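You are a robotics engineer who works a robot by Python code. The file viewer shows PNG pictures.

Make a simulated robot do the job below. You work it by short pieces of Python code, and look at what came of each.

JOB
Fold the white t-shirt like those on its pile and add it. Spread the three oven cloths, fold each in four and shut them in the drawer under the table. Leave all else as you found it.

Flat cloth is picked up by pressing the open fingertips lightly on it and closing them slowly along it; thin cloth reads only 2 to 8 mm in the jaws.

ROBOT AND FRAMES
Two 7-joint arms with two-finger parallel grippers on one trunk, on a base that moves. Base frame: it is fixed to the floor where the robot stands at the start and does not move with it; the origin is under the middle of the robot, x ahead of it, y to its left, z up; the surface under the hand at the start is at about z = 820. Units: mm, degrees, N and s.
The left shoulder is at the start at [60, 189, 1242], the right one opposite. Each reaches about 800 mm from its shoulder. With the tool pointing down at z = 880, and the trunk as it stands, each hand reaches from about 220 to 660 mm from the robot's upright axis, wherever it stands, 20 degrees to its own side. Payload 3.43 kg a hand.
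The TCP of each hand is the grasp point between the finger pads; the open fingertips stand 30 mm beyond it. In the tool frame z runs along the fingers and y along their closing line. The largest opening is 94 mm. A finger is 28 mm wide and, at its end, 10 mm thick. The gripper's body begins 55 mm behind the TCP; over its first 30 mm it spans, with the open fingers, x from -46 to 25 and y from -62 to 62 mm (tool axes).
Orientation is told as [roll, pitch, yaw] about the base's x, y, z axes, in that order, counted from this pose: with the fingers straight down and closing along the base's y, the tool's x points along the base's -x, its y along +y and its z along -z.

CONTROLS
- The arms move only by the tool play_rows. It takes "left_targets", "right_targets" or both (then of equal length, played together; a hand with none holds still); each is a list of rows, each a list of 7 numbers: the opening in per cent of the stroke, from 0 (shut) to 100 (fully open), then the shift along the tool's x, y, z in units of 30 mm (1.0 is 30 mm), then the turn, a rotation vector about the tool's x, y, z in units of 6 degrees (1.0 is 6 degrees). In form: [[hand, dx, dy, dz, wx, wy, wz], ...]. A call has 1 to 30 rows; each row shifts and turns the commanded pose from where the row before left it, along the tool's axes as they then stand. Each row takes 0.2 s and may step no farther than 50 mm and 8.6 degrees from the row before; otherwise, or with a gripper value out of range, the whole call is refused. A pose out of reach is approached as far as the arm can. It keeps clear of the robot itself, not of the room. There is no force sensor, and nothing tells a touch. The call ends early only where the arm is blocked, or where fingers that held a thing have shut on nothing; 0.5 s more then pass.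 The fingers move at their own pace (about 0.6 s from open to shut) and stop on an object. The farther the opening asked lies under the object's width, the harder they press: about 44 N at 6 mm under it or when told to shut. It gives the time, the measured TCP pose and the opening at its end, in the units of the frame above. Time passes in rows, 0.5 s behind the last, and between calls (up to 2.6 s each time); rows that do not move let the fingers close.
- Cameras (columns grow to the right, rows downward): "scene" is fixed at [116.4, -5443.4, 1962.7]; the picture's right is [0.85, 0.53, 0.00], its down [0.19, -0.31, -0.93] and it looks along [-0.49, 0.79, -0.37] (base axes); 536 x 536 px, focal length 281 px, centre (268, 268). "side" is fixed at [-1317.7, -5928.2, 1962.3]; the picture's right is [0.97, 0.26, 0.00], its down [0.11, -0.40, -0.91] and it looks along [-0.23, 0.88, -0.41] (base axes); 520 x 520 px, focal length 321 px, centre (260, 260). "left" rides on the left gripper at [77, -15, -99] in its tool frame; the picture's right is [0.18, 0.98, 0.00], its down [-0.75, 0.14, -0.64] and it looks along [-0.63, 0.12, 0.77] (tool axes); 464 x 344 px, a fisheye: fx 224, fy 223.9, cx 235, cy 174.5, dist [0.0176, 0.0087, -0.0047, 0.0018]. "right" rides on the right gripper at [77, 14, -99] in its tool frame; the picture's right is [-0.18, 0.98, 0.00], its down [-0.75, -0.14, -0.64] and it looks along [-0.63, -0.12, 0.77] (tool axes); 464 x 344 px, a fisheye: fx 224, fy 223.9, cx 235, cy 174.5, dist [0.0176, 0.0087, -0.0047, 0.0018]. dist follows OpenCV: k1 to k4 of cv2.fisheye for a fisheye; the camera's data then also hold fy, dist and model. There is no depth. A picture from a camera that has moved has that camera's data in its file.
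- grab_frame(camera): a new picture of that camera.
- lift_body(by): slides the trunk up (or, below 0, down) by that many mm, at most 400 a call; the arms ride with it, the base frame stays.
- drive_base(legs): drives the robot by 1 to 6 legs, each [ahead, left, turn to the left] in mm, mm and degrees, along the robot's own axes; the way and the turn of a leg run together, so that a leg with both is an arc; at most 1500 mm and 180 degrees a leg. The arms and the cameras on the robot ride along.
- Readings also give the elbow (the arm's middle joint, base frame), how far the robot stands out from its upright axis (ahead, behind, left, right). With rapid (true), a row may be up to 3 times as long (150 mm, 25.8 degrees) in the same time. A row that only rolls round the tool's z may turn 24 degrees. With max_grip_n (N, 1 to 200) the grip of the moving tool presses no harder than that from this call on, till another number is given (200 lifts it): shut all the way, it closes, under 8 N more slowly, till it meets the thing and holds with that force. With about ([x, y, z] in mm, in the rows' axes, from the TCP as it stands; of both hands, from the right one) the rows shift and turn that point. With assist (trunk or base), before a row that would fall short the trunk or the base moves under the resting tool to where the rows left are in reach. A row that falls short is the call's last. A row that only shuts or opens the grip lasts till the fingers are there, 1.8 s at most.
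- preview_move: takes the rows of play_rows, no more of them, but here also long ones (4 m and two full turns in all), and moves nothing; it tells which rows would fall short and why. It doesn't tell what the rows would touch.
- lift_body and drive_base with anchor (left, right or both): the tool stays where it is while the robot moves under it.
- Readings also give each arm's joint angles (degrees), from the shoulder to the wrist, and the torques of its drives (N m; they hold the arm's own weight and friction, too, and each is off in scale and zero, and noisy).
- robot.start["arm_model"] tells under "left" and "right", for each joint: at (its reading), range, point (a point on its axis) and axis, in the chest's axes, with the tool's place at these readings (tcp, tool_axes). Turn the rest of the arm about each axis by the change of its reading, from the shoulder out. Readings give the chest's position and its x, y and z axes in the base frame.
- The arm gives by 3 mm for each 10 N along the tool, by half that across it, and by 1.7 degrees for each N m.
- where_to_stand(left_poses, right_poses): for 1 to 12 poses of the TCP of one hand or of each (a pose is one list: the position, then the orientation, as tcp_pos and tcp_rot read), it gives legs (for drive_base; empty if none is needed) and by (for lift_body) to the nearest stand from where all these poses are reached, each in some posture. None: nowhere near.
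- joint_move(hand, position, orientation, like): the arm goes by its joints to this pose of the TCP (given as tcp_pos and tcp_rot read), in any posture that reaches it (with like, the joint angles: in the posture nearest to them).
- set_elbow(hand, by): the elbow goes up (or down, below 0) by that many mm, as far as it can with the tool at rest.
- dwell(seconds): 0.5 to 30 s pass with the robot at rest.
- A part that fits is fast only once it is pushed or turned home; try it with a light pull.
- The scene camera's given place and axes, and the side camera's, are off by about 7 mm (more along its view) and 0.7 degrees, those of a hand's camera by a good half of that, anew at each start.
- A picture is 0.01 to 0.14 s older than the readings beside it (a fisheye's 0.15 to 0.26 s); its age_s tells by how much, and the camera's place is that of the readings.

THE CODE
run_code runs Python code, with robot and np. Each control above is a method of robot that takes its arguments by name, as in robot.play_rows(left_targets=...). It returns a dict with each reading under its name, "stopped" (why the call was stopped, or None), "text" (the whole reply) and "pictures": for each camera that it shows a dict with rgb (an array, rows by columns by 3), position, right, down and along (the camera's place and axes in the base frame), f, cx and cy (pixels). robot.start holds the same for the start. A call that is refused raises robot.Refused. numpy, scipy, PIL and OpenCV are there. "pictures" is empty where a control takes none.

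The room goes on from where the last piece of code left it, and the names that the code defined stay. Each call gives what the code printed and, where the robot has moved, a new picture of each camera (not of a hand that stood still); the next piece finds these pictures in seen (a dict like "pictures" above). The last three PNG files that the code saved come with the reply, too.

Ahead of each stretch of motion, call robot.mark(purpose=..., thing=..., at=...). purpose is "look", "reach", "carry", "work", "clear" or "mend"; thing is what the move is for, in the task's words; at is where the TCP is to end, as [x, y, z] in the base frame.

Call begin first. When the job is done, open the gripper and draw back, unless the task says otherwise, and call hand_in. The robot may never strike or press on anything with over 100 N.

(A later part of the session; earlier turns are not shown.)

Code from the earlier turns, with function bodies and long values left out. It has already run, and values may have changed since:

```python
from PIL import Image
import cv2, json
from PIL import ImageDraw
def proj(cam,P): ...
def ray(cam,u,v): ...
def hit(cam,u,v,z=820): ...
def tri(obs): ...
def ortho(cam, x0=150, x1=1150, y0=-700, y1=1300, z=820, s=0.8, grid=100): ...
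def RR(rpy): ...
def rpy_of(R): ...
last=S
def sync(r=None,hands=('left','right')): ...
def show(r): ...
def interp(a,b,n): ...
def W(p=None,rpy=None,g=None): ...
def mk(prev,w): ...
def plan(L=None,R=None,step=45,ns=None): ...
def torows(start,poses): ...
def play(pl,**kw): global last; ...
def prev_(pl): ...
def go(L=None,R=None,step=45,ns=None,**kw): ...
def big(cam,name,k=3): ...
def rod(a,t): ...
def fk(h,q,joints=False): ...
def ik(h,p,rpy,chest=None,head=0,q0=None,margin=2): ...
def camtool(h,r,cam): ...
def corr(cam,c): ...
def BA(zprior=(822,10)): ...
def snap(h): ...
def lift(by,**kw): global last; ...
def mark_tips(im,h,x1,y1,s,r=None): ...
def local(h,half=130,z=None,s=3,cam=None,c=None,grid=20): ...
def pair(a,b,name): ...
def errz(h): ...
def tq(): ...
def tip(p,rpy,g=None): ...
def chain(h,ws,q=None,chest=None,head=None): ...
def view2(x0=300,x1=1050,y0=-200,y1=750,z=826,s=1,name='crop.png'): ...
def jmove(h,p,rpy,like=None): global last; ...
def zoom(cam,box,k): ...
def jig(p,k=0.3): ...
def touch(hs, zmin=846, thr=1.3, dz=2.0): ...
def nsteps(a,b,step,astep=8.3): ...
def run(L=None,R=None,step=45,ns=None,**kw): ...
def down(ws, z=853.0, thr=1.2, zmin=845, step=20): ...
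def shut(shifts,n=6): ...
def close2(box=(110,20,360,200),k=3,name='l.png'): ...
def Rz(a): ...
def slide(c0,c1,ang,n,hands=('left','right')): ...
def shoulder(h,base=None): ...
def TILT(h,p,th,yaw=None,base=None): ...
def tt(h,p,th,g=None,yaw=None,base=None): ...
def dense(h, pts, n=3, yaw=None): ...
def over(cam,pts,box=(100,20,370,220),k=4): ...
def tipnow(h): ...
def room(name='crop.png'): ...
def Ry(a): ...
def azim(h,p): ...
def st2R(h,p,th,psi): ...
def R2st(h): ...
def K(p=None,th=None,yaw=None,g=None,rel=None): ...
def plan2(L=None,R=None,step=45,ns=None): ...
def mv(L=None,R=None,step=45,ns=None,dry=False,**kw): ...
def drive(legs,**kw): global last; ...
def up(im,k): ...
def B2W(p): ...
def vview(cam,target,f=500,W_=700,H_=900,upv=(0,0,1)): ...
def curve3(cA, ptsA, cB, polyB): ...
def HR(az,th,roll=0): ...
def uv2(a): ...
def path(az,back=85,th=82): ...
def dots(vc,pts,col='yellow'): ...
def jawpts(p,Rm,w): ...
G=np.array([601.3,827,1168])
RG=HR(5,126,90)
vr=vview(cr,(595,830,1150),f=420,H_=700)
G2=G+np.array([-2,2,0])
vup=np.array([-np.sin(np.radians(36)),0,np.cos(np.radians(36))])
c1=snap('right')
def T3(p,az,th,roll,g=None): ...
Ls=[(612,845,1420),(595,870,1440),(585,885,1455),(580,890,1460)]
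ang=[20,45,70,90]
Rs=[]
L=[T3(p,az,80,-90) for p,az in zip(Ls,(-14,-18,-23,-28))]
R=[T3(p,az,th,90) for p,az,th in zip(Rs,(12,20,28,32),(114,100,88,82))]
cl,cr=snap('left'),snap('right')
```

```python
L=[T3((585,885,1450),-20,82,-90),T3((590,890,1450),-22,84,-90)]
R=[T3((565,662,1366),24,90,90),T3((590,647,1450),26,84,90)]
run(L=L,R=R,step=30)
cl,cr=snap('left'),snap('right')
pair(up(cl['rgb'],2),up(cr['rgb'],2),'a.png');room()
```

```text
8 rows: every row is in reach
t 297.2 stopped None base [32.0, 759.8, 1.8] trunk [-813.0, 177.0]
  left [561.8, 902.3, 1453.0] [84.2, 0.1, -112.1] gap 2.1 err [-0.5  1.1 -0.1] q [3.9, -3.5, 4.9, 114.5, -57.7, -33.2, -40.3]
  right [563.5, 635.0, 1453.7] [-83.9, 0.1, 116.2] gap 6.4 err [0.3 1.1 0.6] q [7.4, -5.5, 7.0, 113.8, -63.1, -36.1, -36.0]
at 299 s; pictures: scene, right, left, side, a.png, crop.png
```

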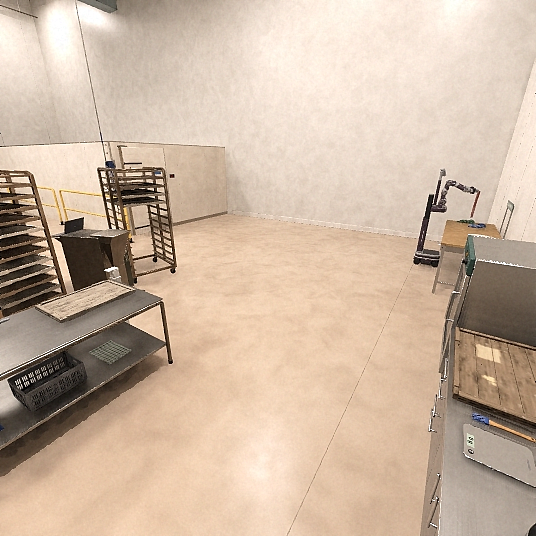

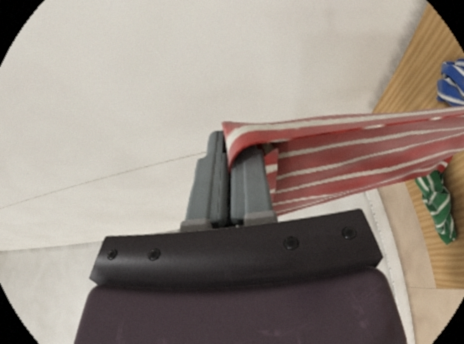

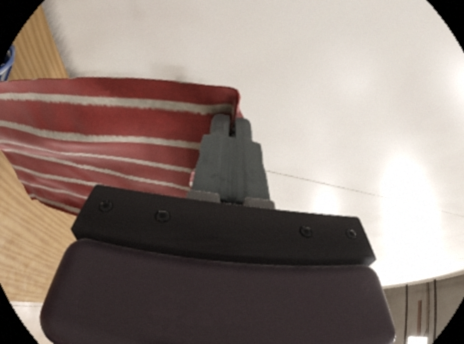

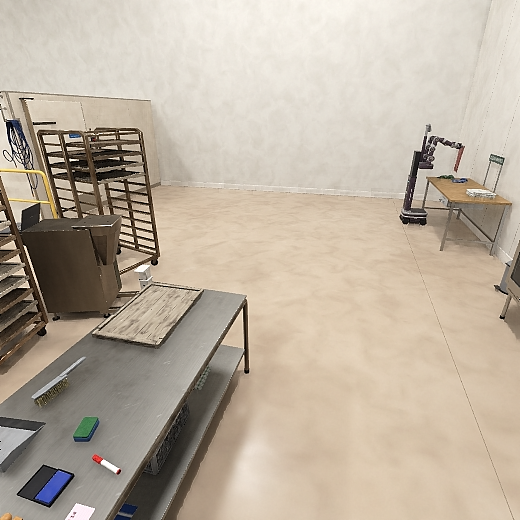

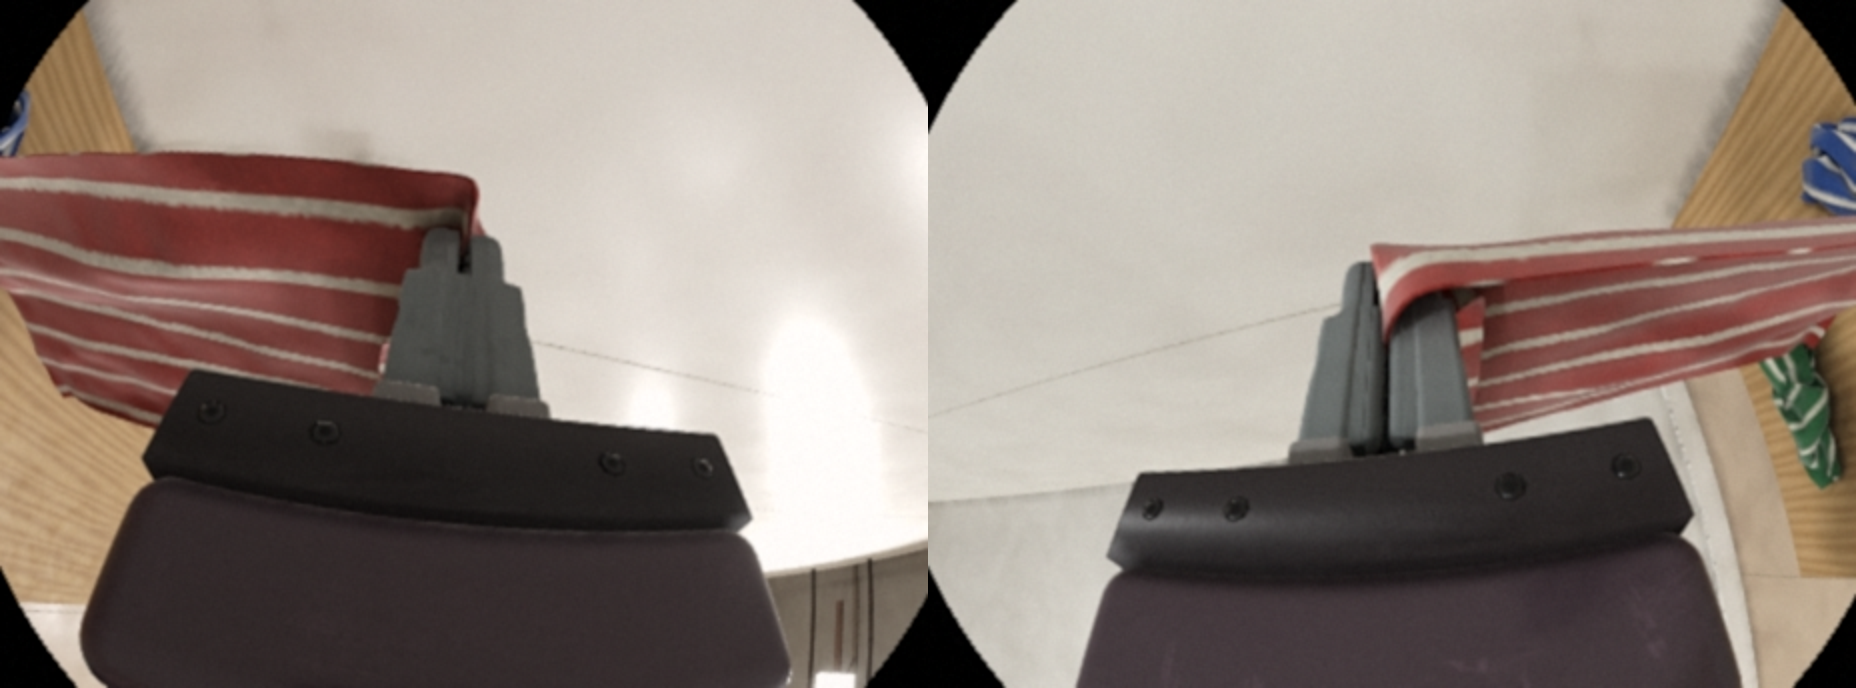

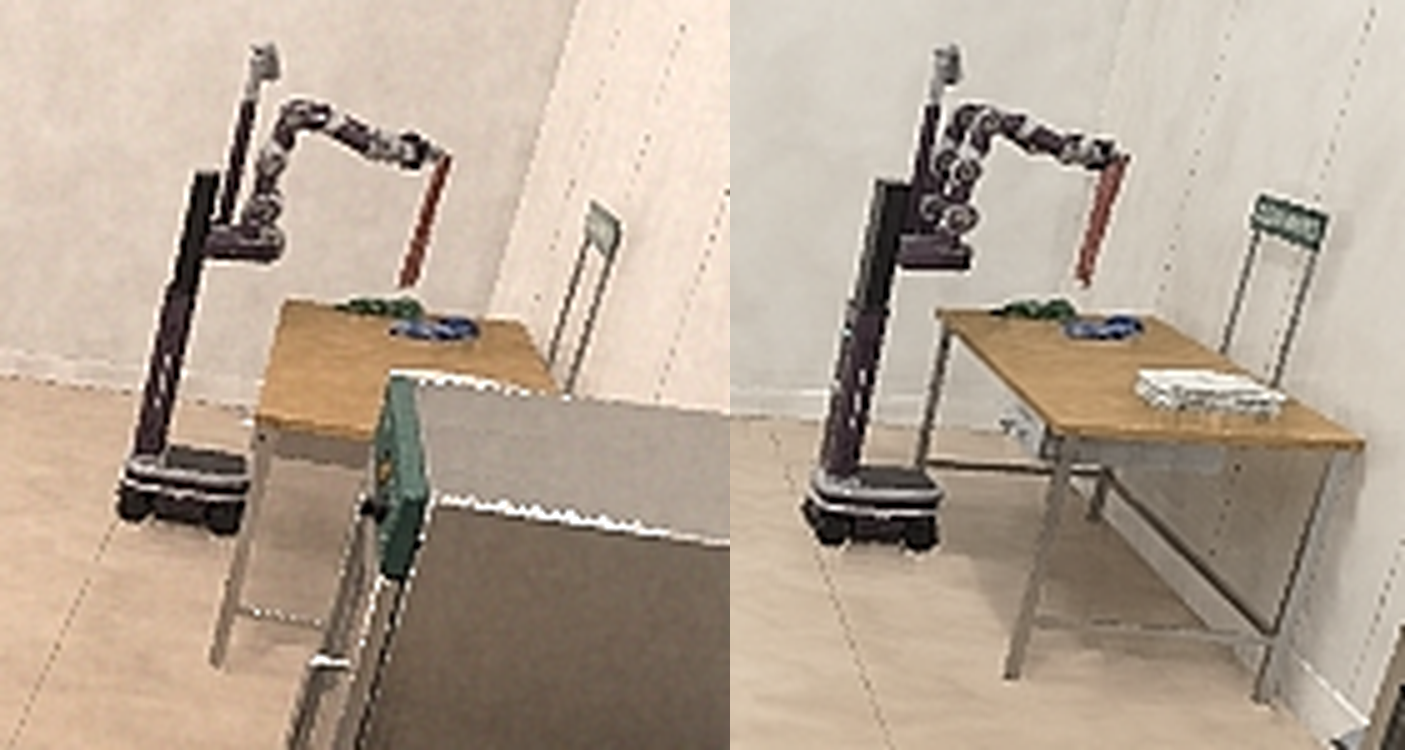

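```python
def hitx(cam,u,v,x):
    d=ray(cam,u,v);return cam['position']+d*(x-cam['position'][0])/d[0]
cl,cr=snap('left'),snap('right')
def wall(cam,x,y0,y1,z0,z1,s=1.2,grid=50):
    H=int((z1-z0)*s);Wd=int((y1-y0)*s)
    Z=z1-(np.arange(H)+.5)/s;Y=y1-(np.arange(Wd)+.5)/s
    P=np.stack([np.full((H,Wd),x),np.repeat(Y[None],H,0),np.repeat(Z[:,None],Wd,1)],-1)
    uv=proj(cam,P).astype(np.float32);im=Image.fromarray(cv2.remap(cam['rgb'],uv[...,0]-.5,uv[...,1]-.5,cv2.INTER_CUBIC));d=ImageDraw.Draw(im,'RGBA')
    for z in range(int(np.ceil(z0/grid))*grid,int(z1)+1,grid): d.line([(0,(z1-z)*s),(Wd,(z1-z)*s)],fill=(0,255,255,90));d.text((2,(z1-z)*s),str(z),fill=(255,0,255,255))
    for y in range(int(np.ceil(y0/grid))*grid,int(y1)+1,grid): d.line([((y1-y)*s,0),((y1-y)*s,H)],fill=(0,255,255,90));d.text(((y1-y)*s+2,2),str(y),fill=(255,0,255,255))
    return im
pair(wall(cl,598,520,1020,830,1500),wall(cr,598,520,1020,830,1500),'a.png')
for c in('scene','side'):
    cam=robot.grab_frame(camera=c)['pictures'][c]
    print(c,[np.round(proj(cam,np.array([595,y,z])),1).tolist() for y in(640,900) for z in(1450,1000,950)])
room()
```

```text
scene [[481.0, 188.9], [473.8, 215.5], [473.0, 218.3], [479.9, 187.6], [473.1, 213.1], [472.3, 215.8]]
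side [[464.8, 147.1], [458.2, 173.7], [457.5, 176.5], [460.4, 145.8], [454.2, 171.4], [453.5, 174.2]]
at 304 s; pictures: a.png, crop.png
```

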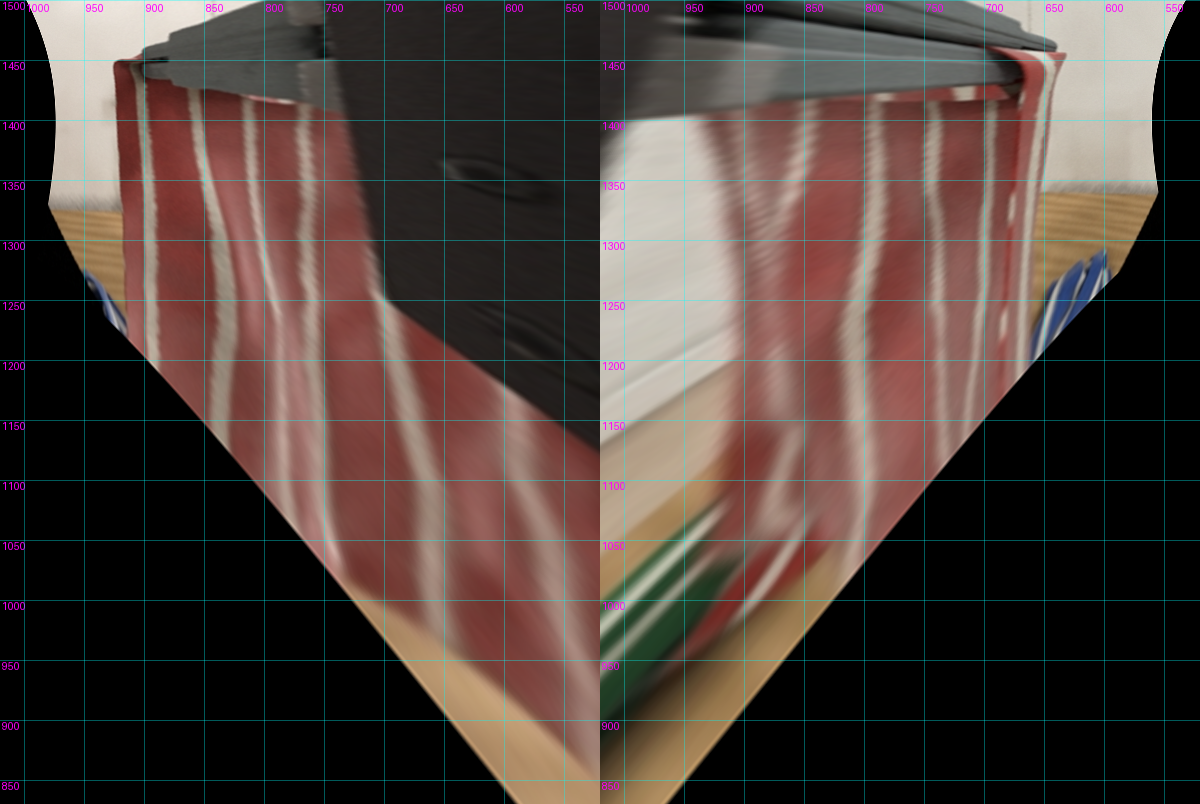

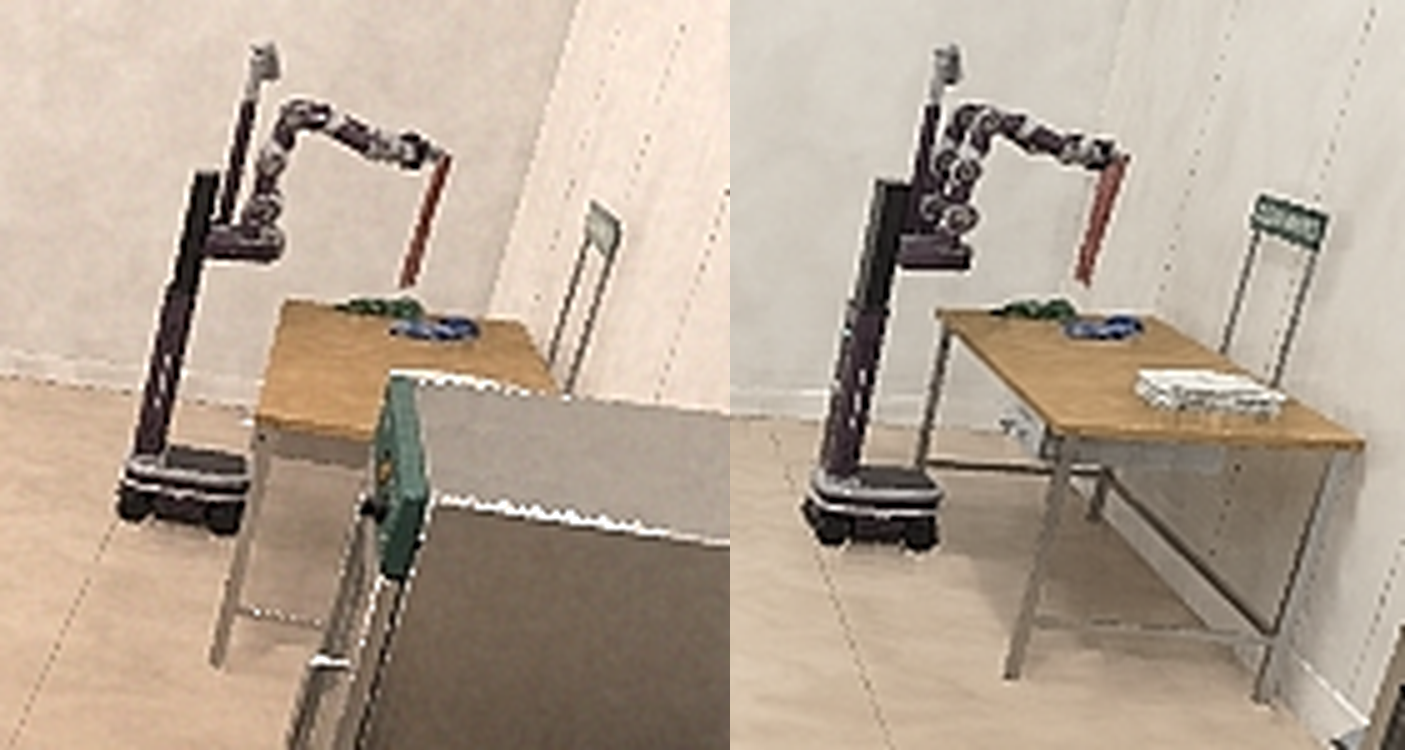

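```python
def driveto(x,y,hd=0,**kw):
    bx,by,a=last['robot x, y, heading'];d=Rz(-a-(hd-a)/2)@np.array([x-bx,y-by,0.])
    return drive([[float(d[0]),float(d[1]),float(hd-a)]],**kw)
# check the lay-down for a stand at x=-135
def laypath(x0=690,x1=222,z0=1275,z1=836,yc=70,w=122):
    out={'left':[],'right':[]}
    for s in (0,.2,.4,.6,.8,1):
        x=x0+(x1-x0)*s;z=z0+(z1-z0)*s;az=8+24*s;th=88-32*s
        out['left'].append(T3((x,yc+w,z),-az,th,-90));out['right'].append(T3((x,yc-w,z),az,th,90))
    return out
lp=laypath()
for h in lp: chain(h,lp[h],chest=[-135,70,1240],head=0)
```

```text
left [ 660.  196. 1276.] [ 88.  -0. -98.] 0.0 [ -3.  56.   1.  63. -10. -28. -82.]
left [ 567.  199. 1192.] [  82.   -0. -103.] 0.0 [ -2.  43.  13.  88. -15. -46. -81.]
left [ 475.  201. 1107.] [  75.    0. -108.] 0.0 [  1.  39.  23. 103. -20. -60. -84.]
left [ 383.  203. 1022.] [  69.   -0. -112.] 0.0 [  4.  42.  32. 110. -25. -72. -92.]
left [292. 204. 938.] [  62.   -0. -117.] 0.0 [   8.   52.   42.  109.  -31.  -81. -103.]
left [201. 205. 853.] [  56.   -0. -122.] 0.0 [  16.   67.   49.  101.  -38.  -84. -117.]
right [ 660.  -56. 1276.] [-88.  -0.  98.] 0.0 [ -4.  55.   3.  62.  -9. -28. -82.]
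right [ 567.  -59. 1192.] [-82.  -0. 103.] 0.0 [ -2.  42.  15.  87. -15. -46. -81.]
right [ 475.  -61. 1107.] [-75.   0. 108.] 0.0 [  0.  38.  25. 101. -20. -60. -84.]
right [ 383.  -63. 1022.] [-69.  -0. 112.] 0.0 [  3.  40.  35. 108. -25. -72. -92.]
right [292. -64. 938.] [-62.  -0. 117.] 0.0 [   7.   50.   45.  107.  -31.  -81. -102.]
right [201. -65. 853.] [-56.  -0. 122.] 0.0 [  15.   65.   52.   99.  -37.  -83. -116.]
at 304 s; pictures: none, as the robot has not moved
```

```python
robot.mark(purpose='carry',thing='red oven cloth',at=[425,70,1450])
driveto(-135,70,0)
cl,cr=snap('left'),snap('right')
pair(up(cl['rgb'],2),up(cr['rgb'],2),'a.png');room()
print(tipnow('left'),tipnow('right'))
```

```text
t 308.8 stopped None base [-131.5, 79.0, 1.2] trunk [-817.0, 173.0]
  left [398.8, 216.6, 1453.1] [84.1, 0.0, -112.6] gap 2.1 err [0. 0. 0.] q [4.0, -3.4, 4.7, 114.3, -58.3, -33.3, -39.6]
  right [397.9, -50.8, 1453.2] [-84.1, 0.0, 115.7] gap 6.4 err [0. 0. 0.] q [7.4, -5.5, 7.2, 113.9, -62.6, -36.2, -36.5]
[ 426.34959411  205.1322108  1450.0162239 ] [ 424.78911555  -37.85914261 1450.1162239 ]
at 310 s; pictures: scene, right, left, side, a.png, crop.png
```

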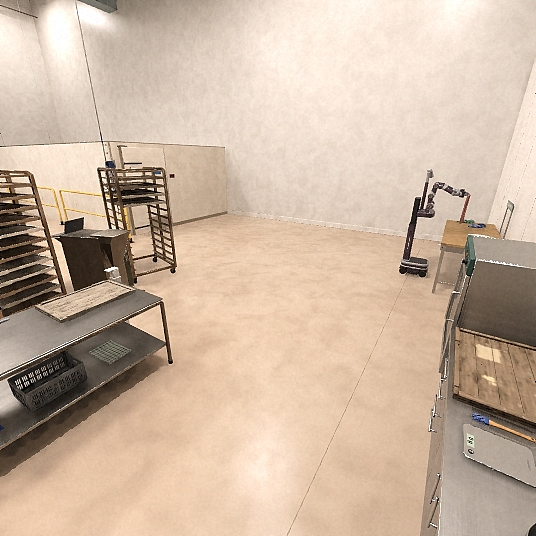

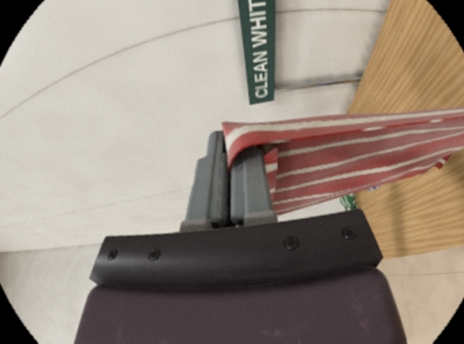

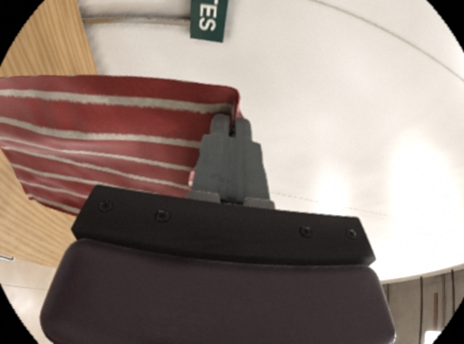

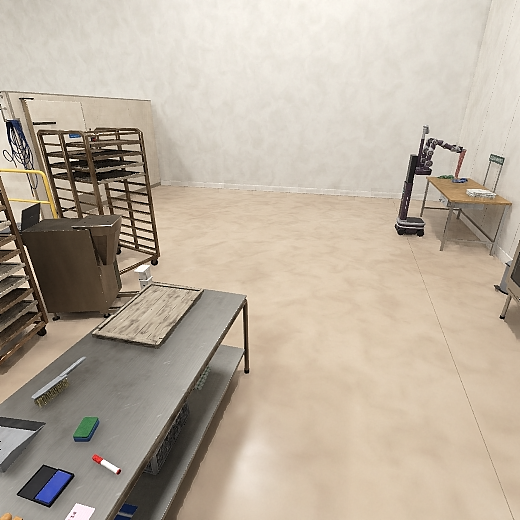

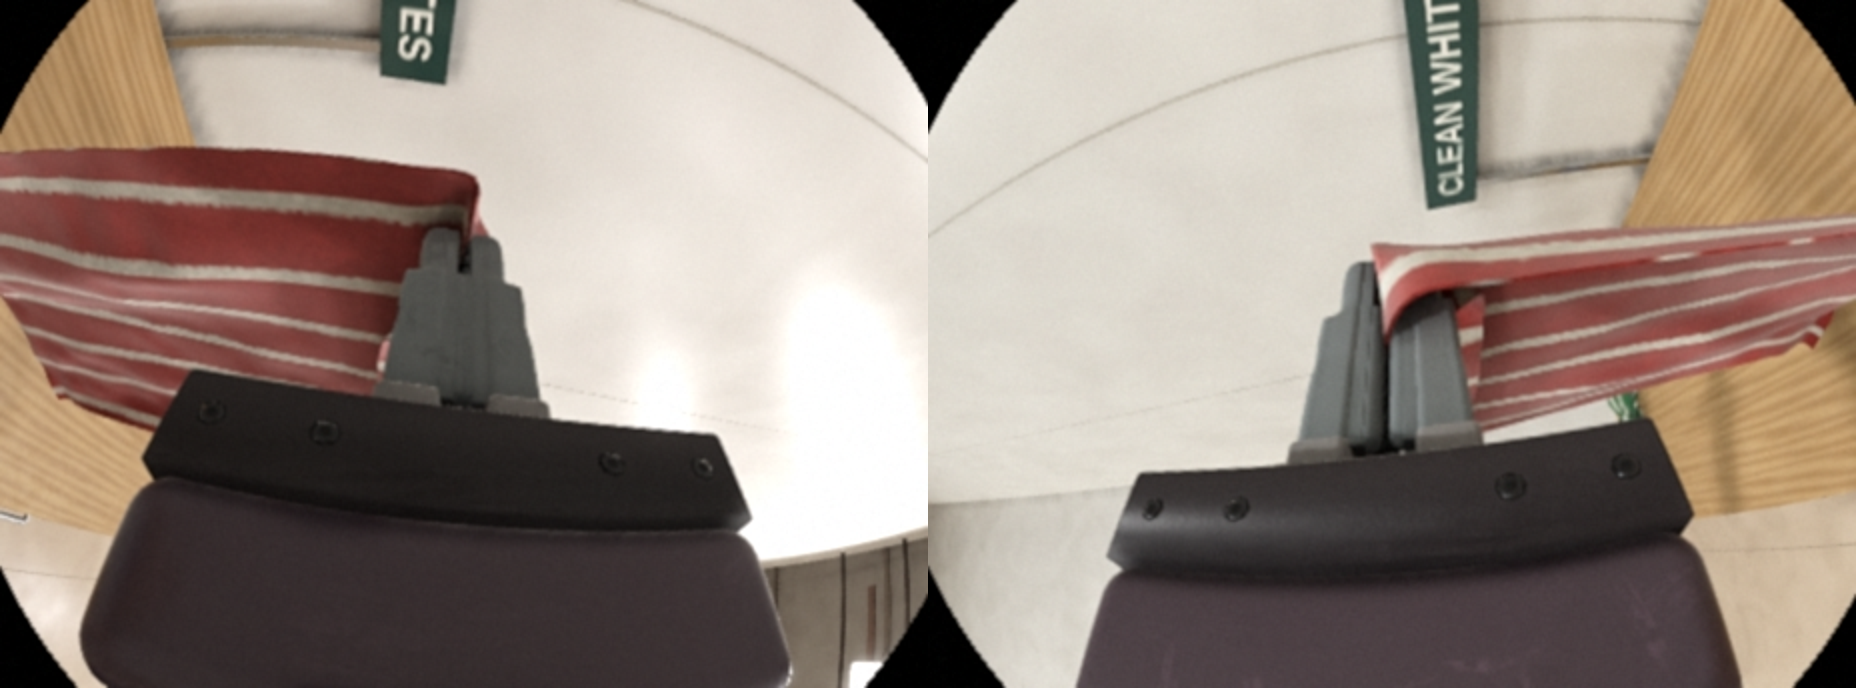

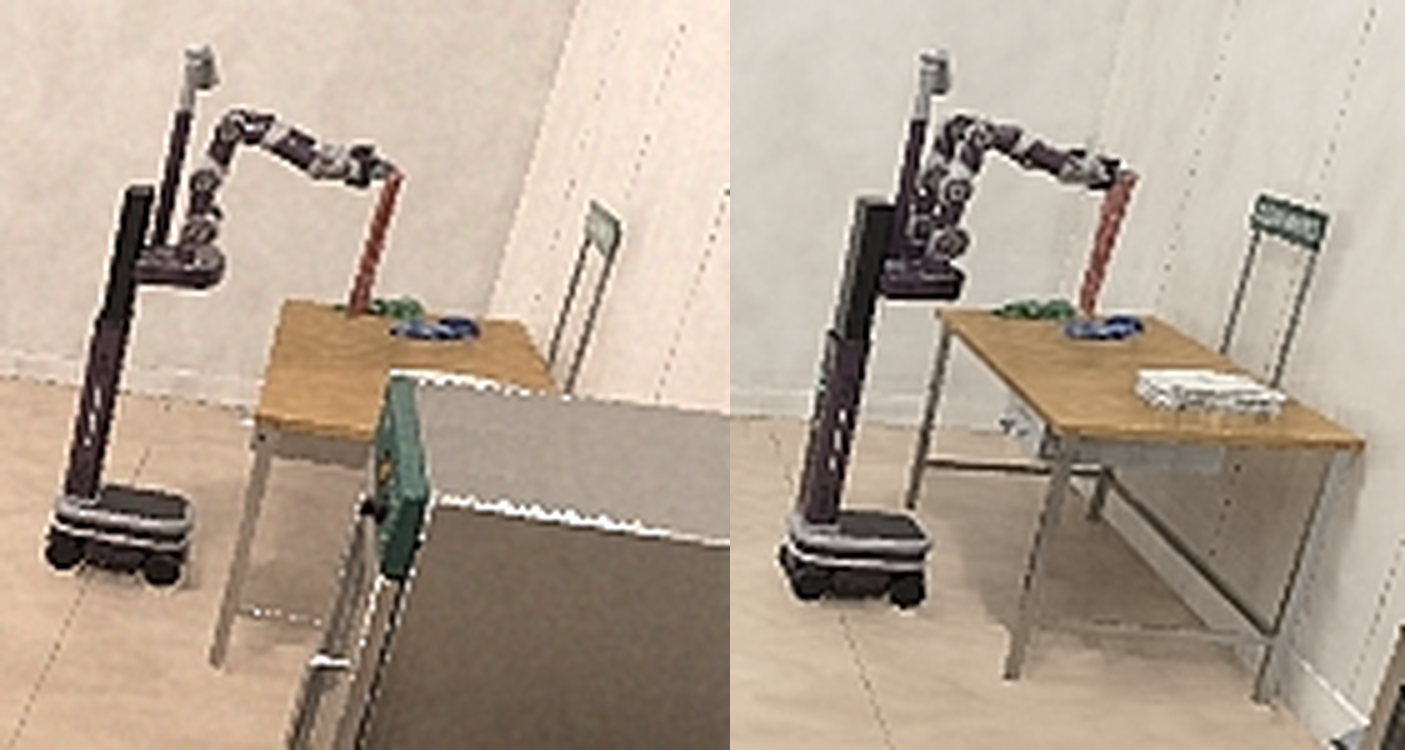

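```python
def laypath(x0=705,x1=208,z0=1282,z1=835,yc=75,w=126,az1=30,th1=52,ss=(0,.2,.4,.6,.8,1)):
    out={'left':[],'right':[]}
    for s in ss:
        x=x0+(x1-x0)*s;z=z0+(z1-z0)*s;az=10+(az1-10)*s;th=88+(th1-88)*s
        out['left'].append(T3((x,yc+w,z),-az,th,-90));out['right'].append(T3((x,yc-w,z),az,th,90))
    return out
lp=laypath()
robot.mark(purpose='work',thing='red oven cloth',at=[208,75,835])
run(L=lp['left'],R=lp['right'],step=[36,32,32,32,32,28])
cl,cr=view2(100,800,-200,350,z=824,s=1.3,name='b.png')
pair(up(cl['rgb'],2),up(cr['rgb'],2),'a.png');room()
```

```text
35 rows: every row is in reach
t 318.9 stopped None base [-131.4, 79.1, 1.2] trunk [-817.0, 173.0]
  left [188.5, 212.7, 853.4] [52.2, 0.2, -119.8] gap 2.1 err [ 1.  -0.1 -0.1] q [9.9, 61.3, 56.9, 99.3, -31.4, -83.0, -113.9]
  right [187.7, -62.6, 853.2] [-52.1, 0.0, 120.2] gap 6.4 err [ 0.2  0.2 -0.3] q [18.3, 58.6, 61.8, 96.5, -35.9, -80.3, -116.6]
at 321 s; pictures: scene, right, left, side, b.png, a.png, crop.png
```

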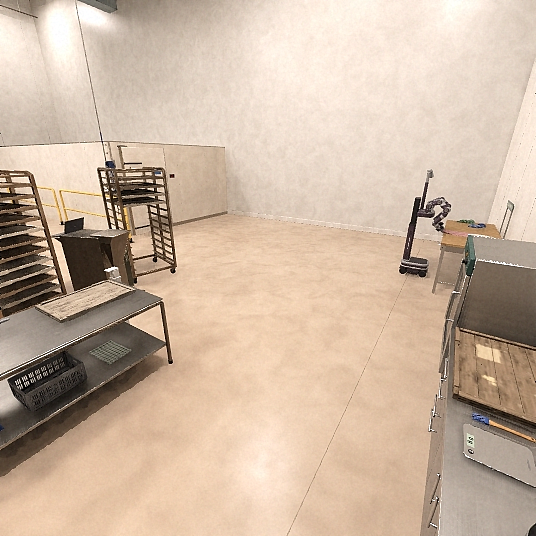

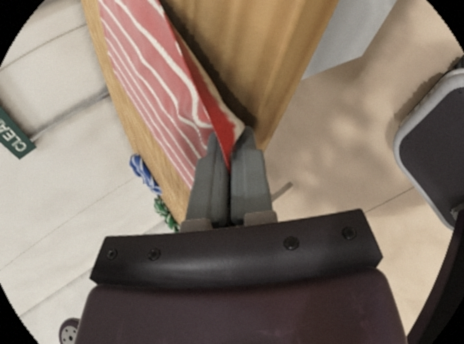

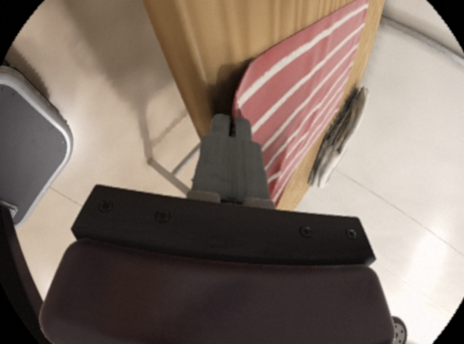

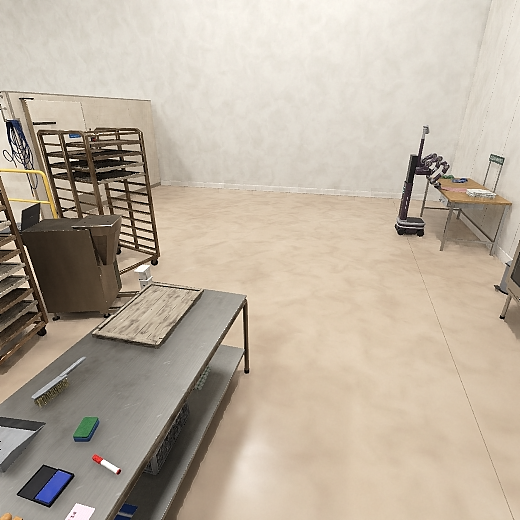

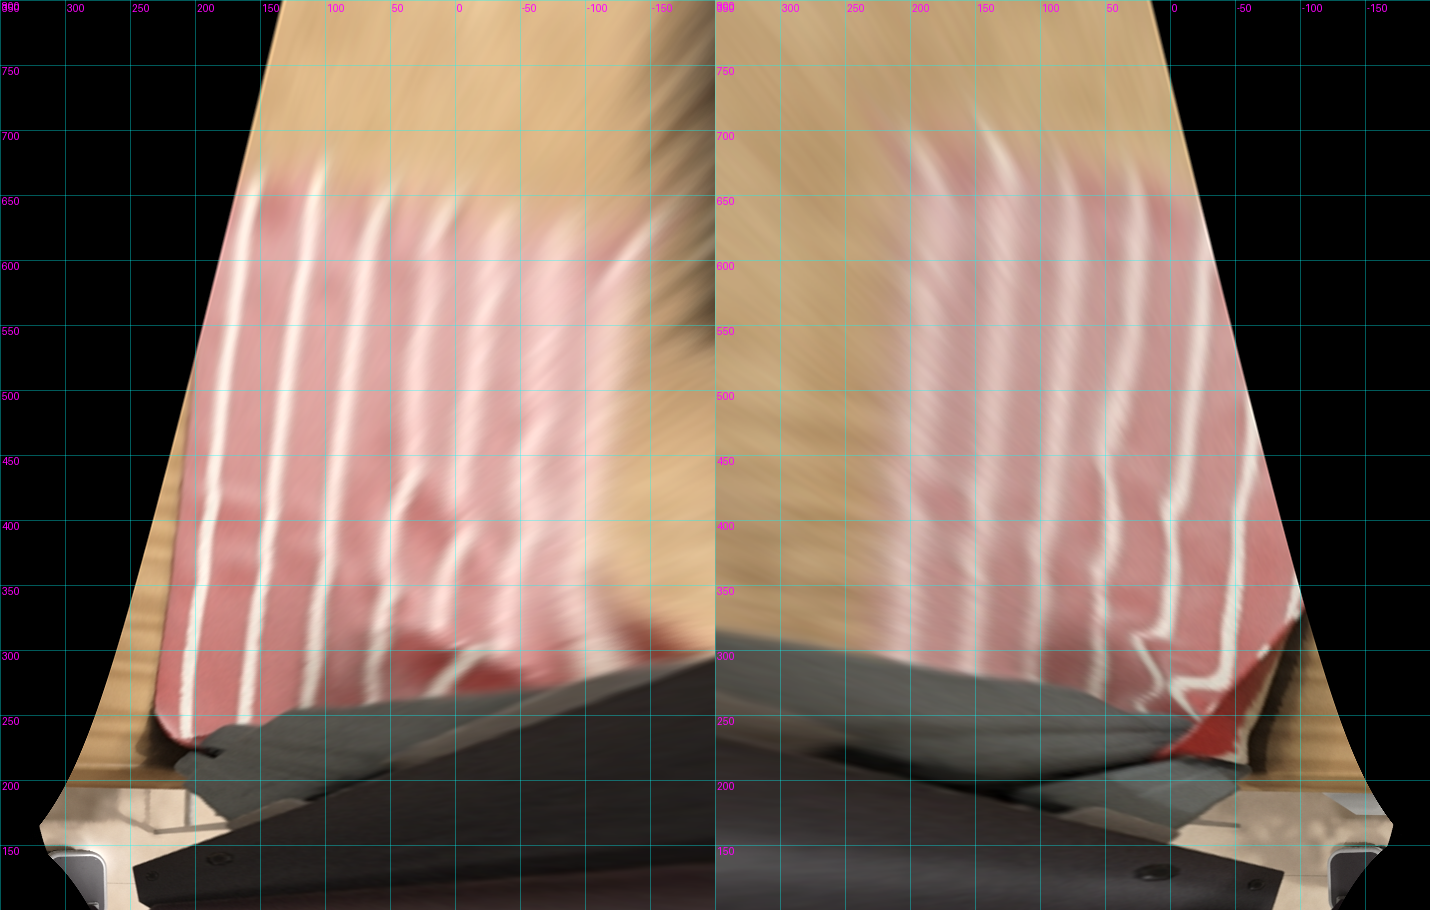

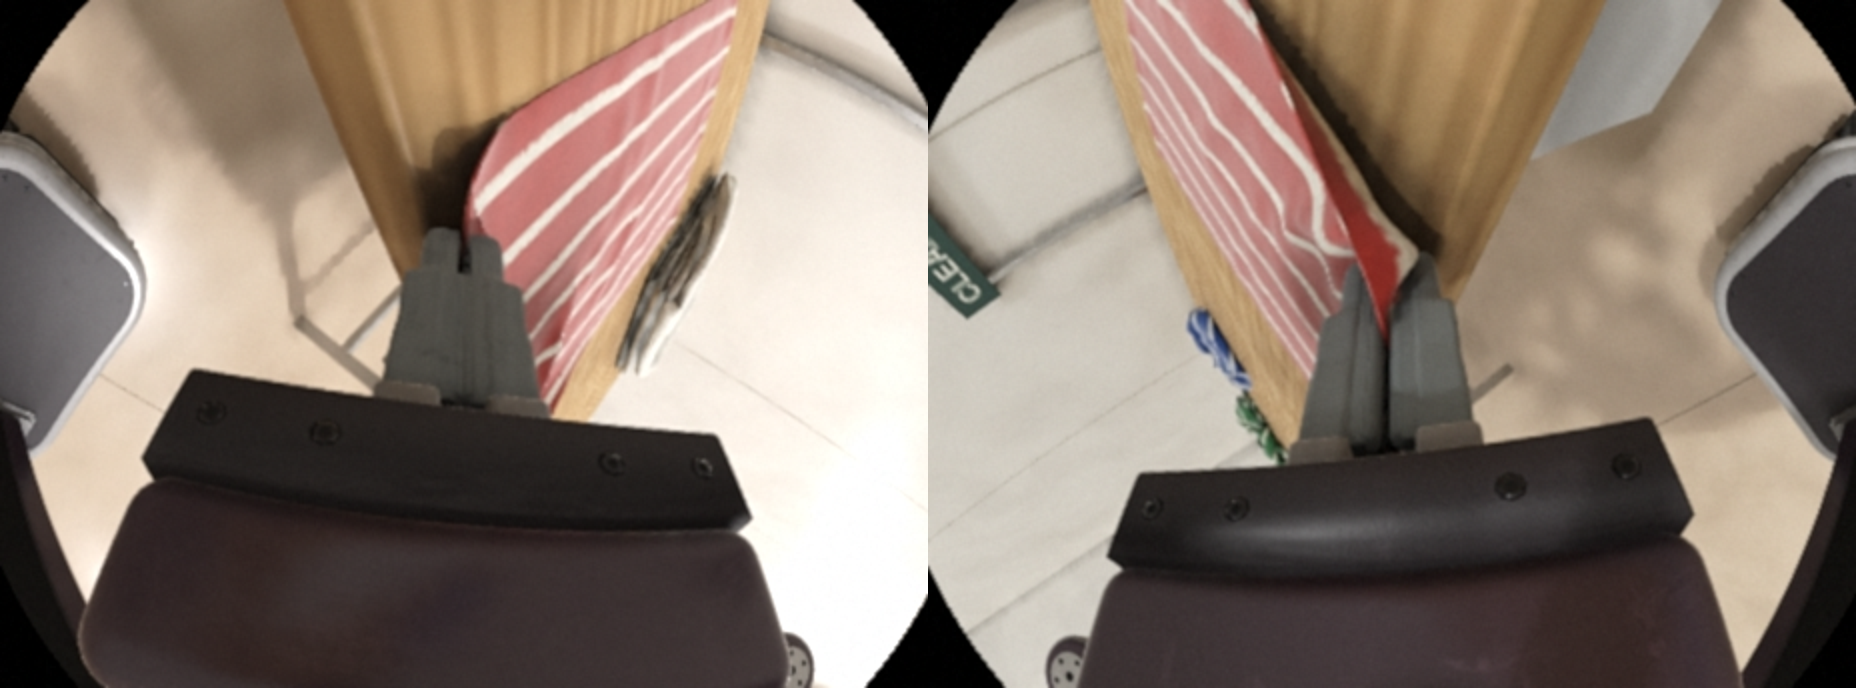

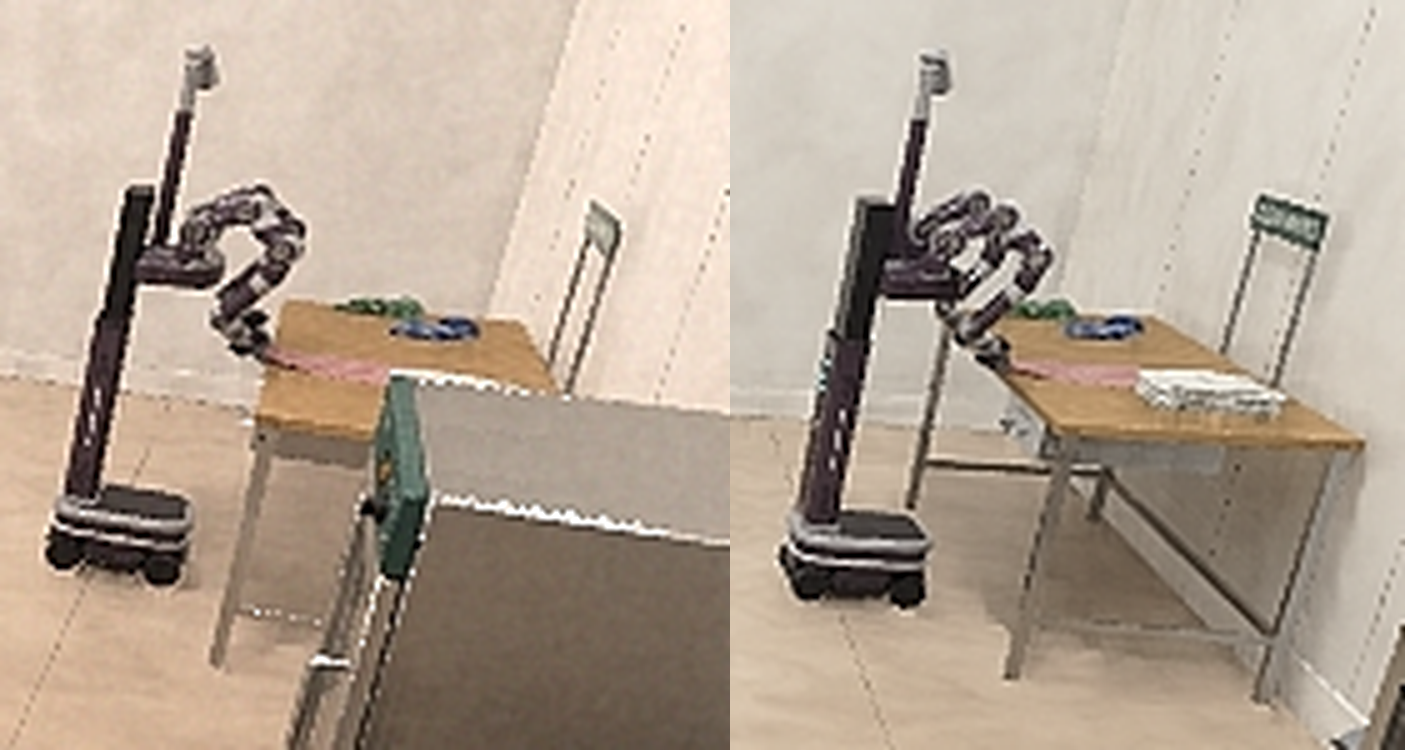

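```python
robot.mark(purpose='work',thing='red oven cloth',at=[168,75,835])
drive([[-42,0,0]])
print(tipnow('left'),tipnow('right'))
close2(box=(90,0,400,230),k=3,name='a.png')
pl_,pr_=tipnow('left'),tipnow('right')
robot.mark(purpose='clear',thing='red oven cloth',at=[float(x) for x in pr_+[-20,-50,30]])
go(L=[T3(pl_+[-1,1,0],-30,52,-90,45)],R=[T3(pr_+[-1,-1,0],30,52,90,55)],ns=[4])
close2(box=(90,0,400,230),k=3,name='b.png')
```

```text
t 323.3 stopped None base [-171.8, 77.2, 1.5] trunk [-816.0, 174.0]
  left [147.7, 212.5, 853.6] [52.0, -0.1, -119.9] gap 2.1 err [0. 0. 0.] q [10.1, 61.1, 56.7, 99.5, -31.8, -82.4, -113.8]
  right [146.8, -63.6, 853.1] [-52.1, 0.0, 120.2] gap 6.4 err [0. 0. 0.] q [18.3, 58.6, 61.7, 96.5, -35.9, -80.3, -116.5]
[168.17764959 200.68764378 835.13018387] [167.25956473 -51.69224897 834.671444  ]
t 325.0 stopped None base [-171.7, 77.3, 1.5] trunk [-816.0, 174.0]
  left [146.9, 213.6, 853.7] [51.9, -0.2, -119.9] gap 42.1 err [0.2 0.1 0.1] q [10.7, 61.0, 56.7, 99.6, -32.2, -82.2, -114.1]
  right [146.9, -64.5, 853.3] [-52.0, -0.1, 120.2] gap 51.4 err [1.1 0.  0.2] q [18.9, 58.5, 61.7, 96.6, -36.3, -79.9, -116.7]
at 326 s; pictures: scene, right, left, side, a.png, b.png
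```

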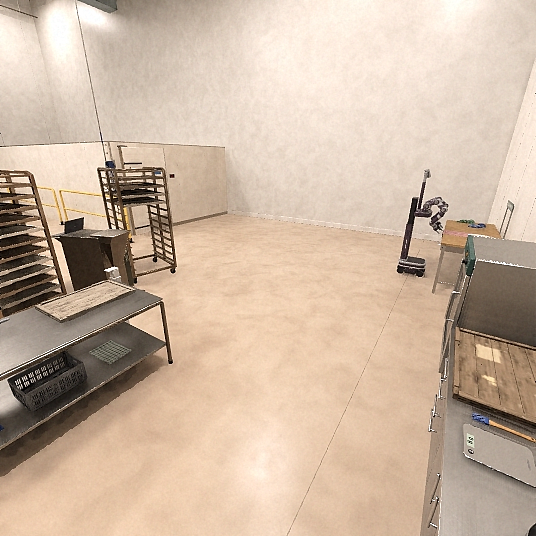

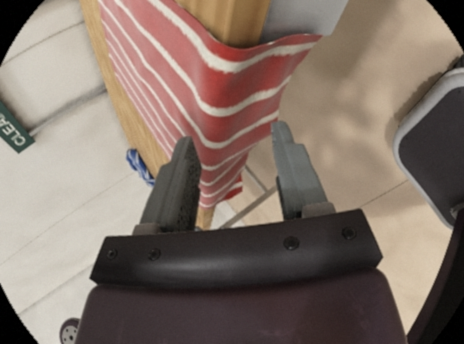

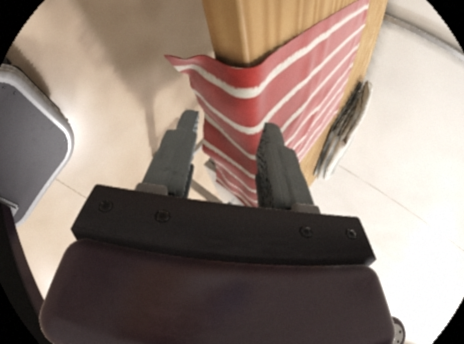

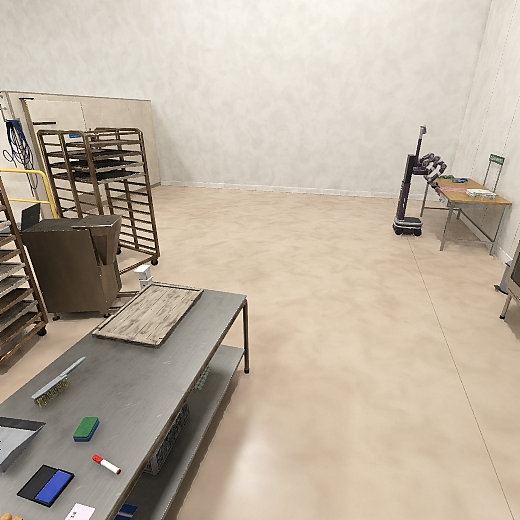

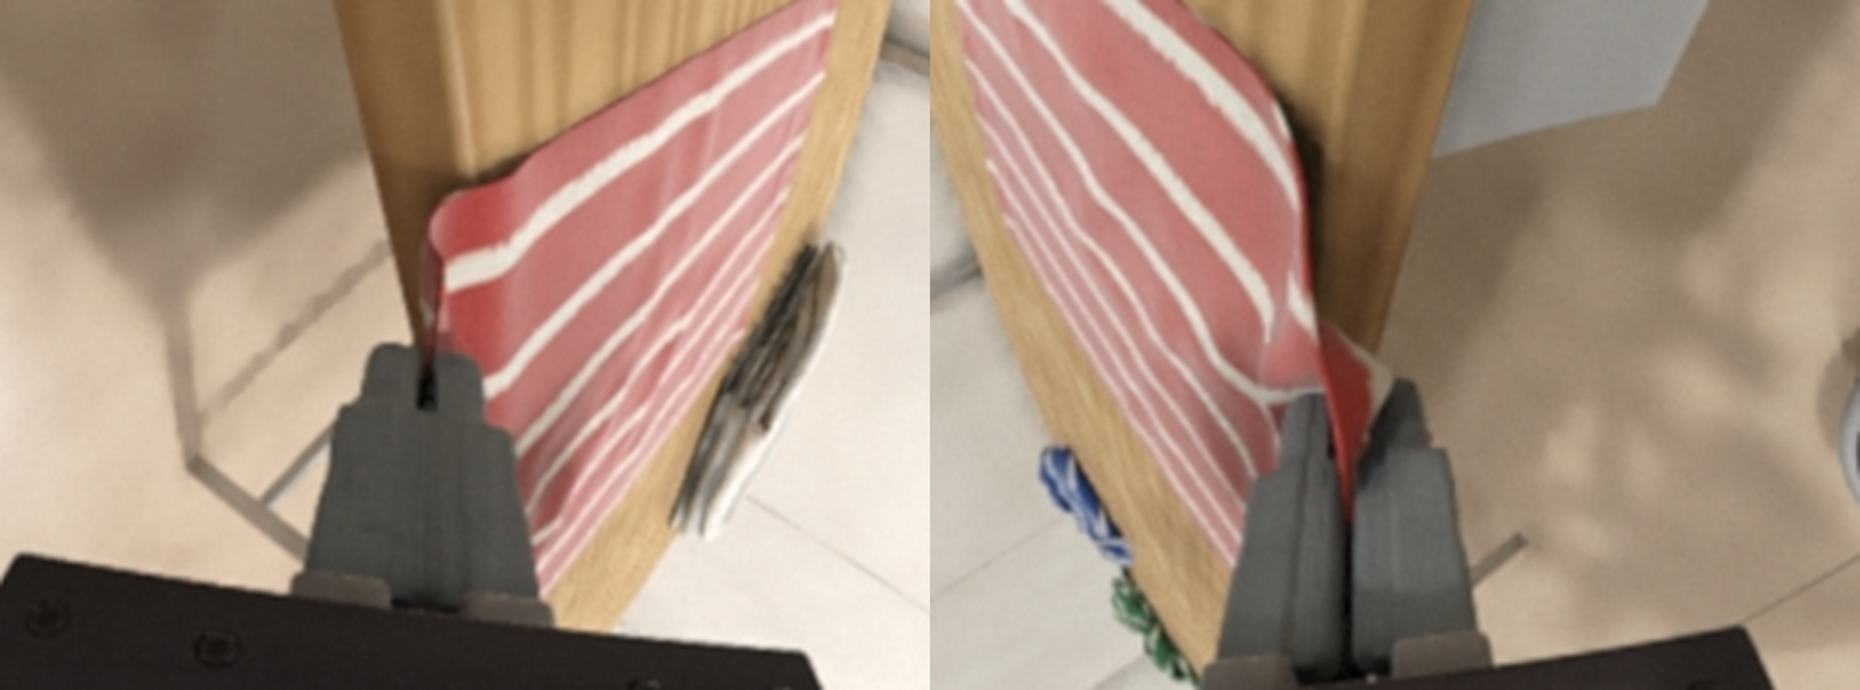

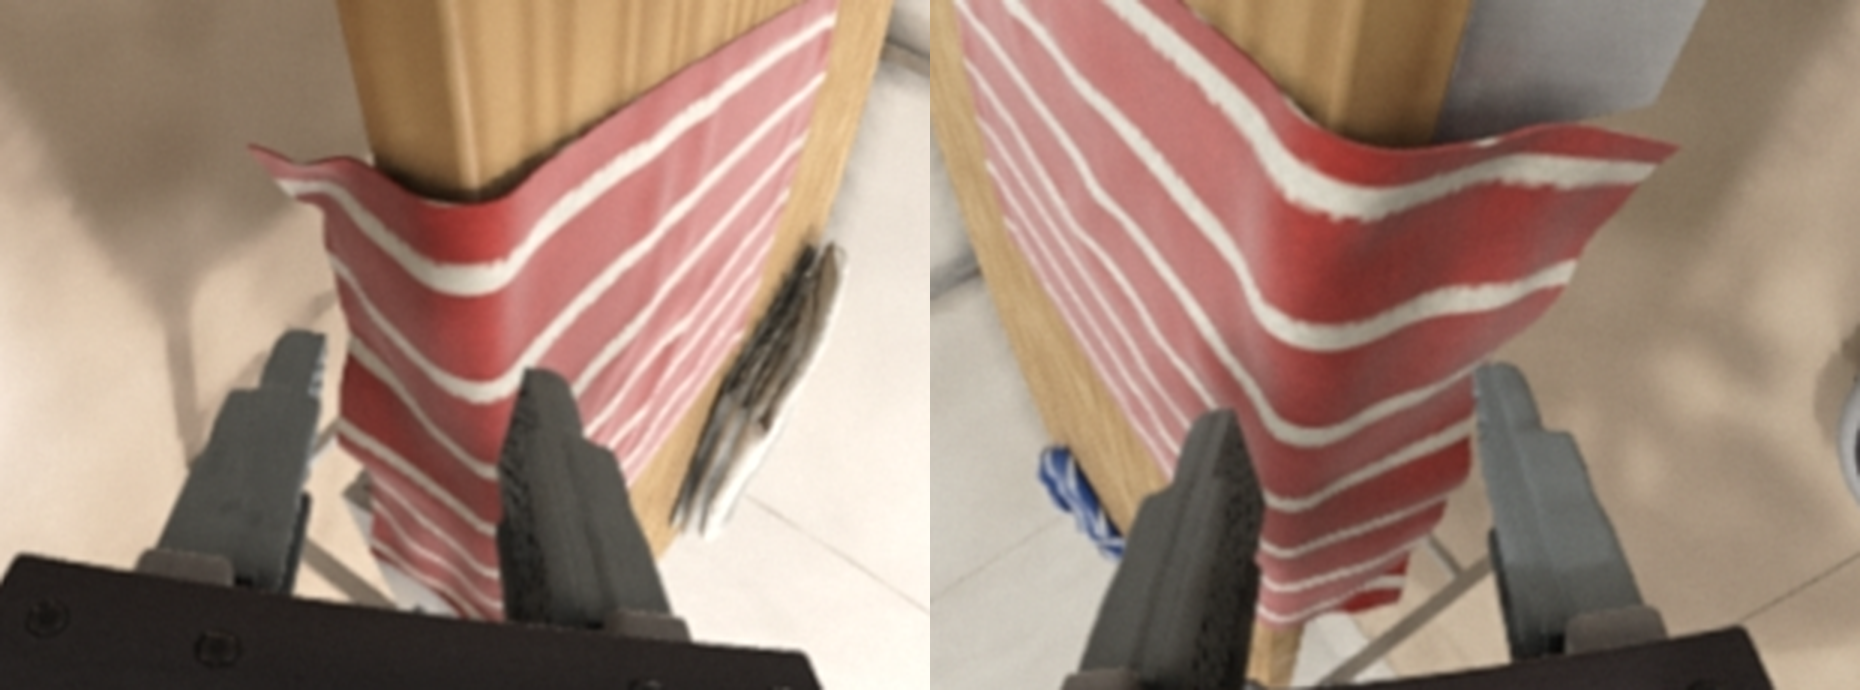

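```python
robot.mark(purpose='reach',thing='red oven cloth',at=[570,60,1050])
run(L=[T3((170,215,900),-24,42,-90,35),T3((240,205,990),-8,15,-90,25),tip((325,185,1020),[0,0,-90],25)],
    R=[T3((170,-66,900),24,42,90,35),T3((240,-70,990),8,15,90,25),tip((325,-60,1020),[0,0,90],25)],step=40)
driveto(75,70,0)
cl,cr=view2(120,800,-200,350,z=824,s=1.3,name='b.png')
```

```text
9 rows: right hand would fall short: row 1, 2, 3, 4, 5, 6, 7, 8, 9 (row 1: the arm would meet the robot's body; short by 4.0 mm and 1.0 degrees; another posture of the arm reaches the last pose; with assist the robot looks for a place from which the rows are in reach)
Traceback (most recent call last):
  File "code86", line 2, in <module>
    run(L=[T3((170,215,900),-24,42,-90,35),T3((240,205,990),-8,15,-90,25),tip((325,185,1020),[0,0,-90],25)],
    ~~~^^^^^^^^^^^^^^^^^^^^^^^^^^^^^^^^^^^^^^^^^^^^^^^^^^^^^^^^^^^^^^^^^^^^^^^^^^^^^^^^^^^^^^^^^^^^^^^^^^^^^
  File "code27", line 8, in run
    if 'every row' not in r['text']: raise RuntimeError('not in reach')
                                     ^^^^^^^^^^^^^^^^^^^^^^^^^^^^^^^^^^
RuntimeError: not in reach
at 327 s; pictures: scene, side
```

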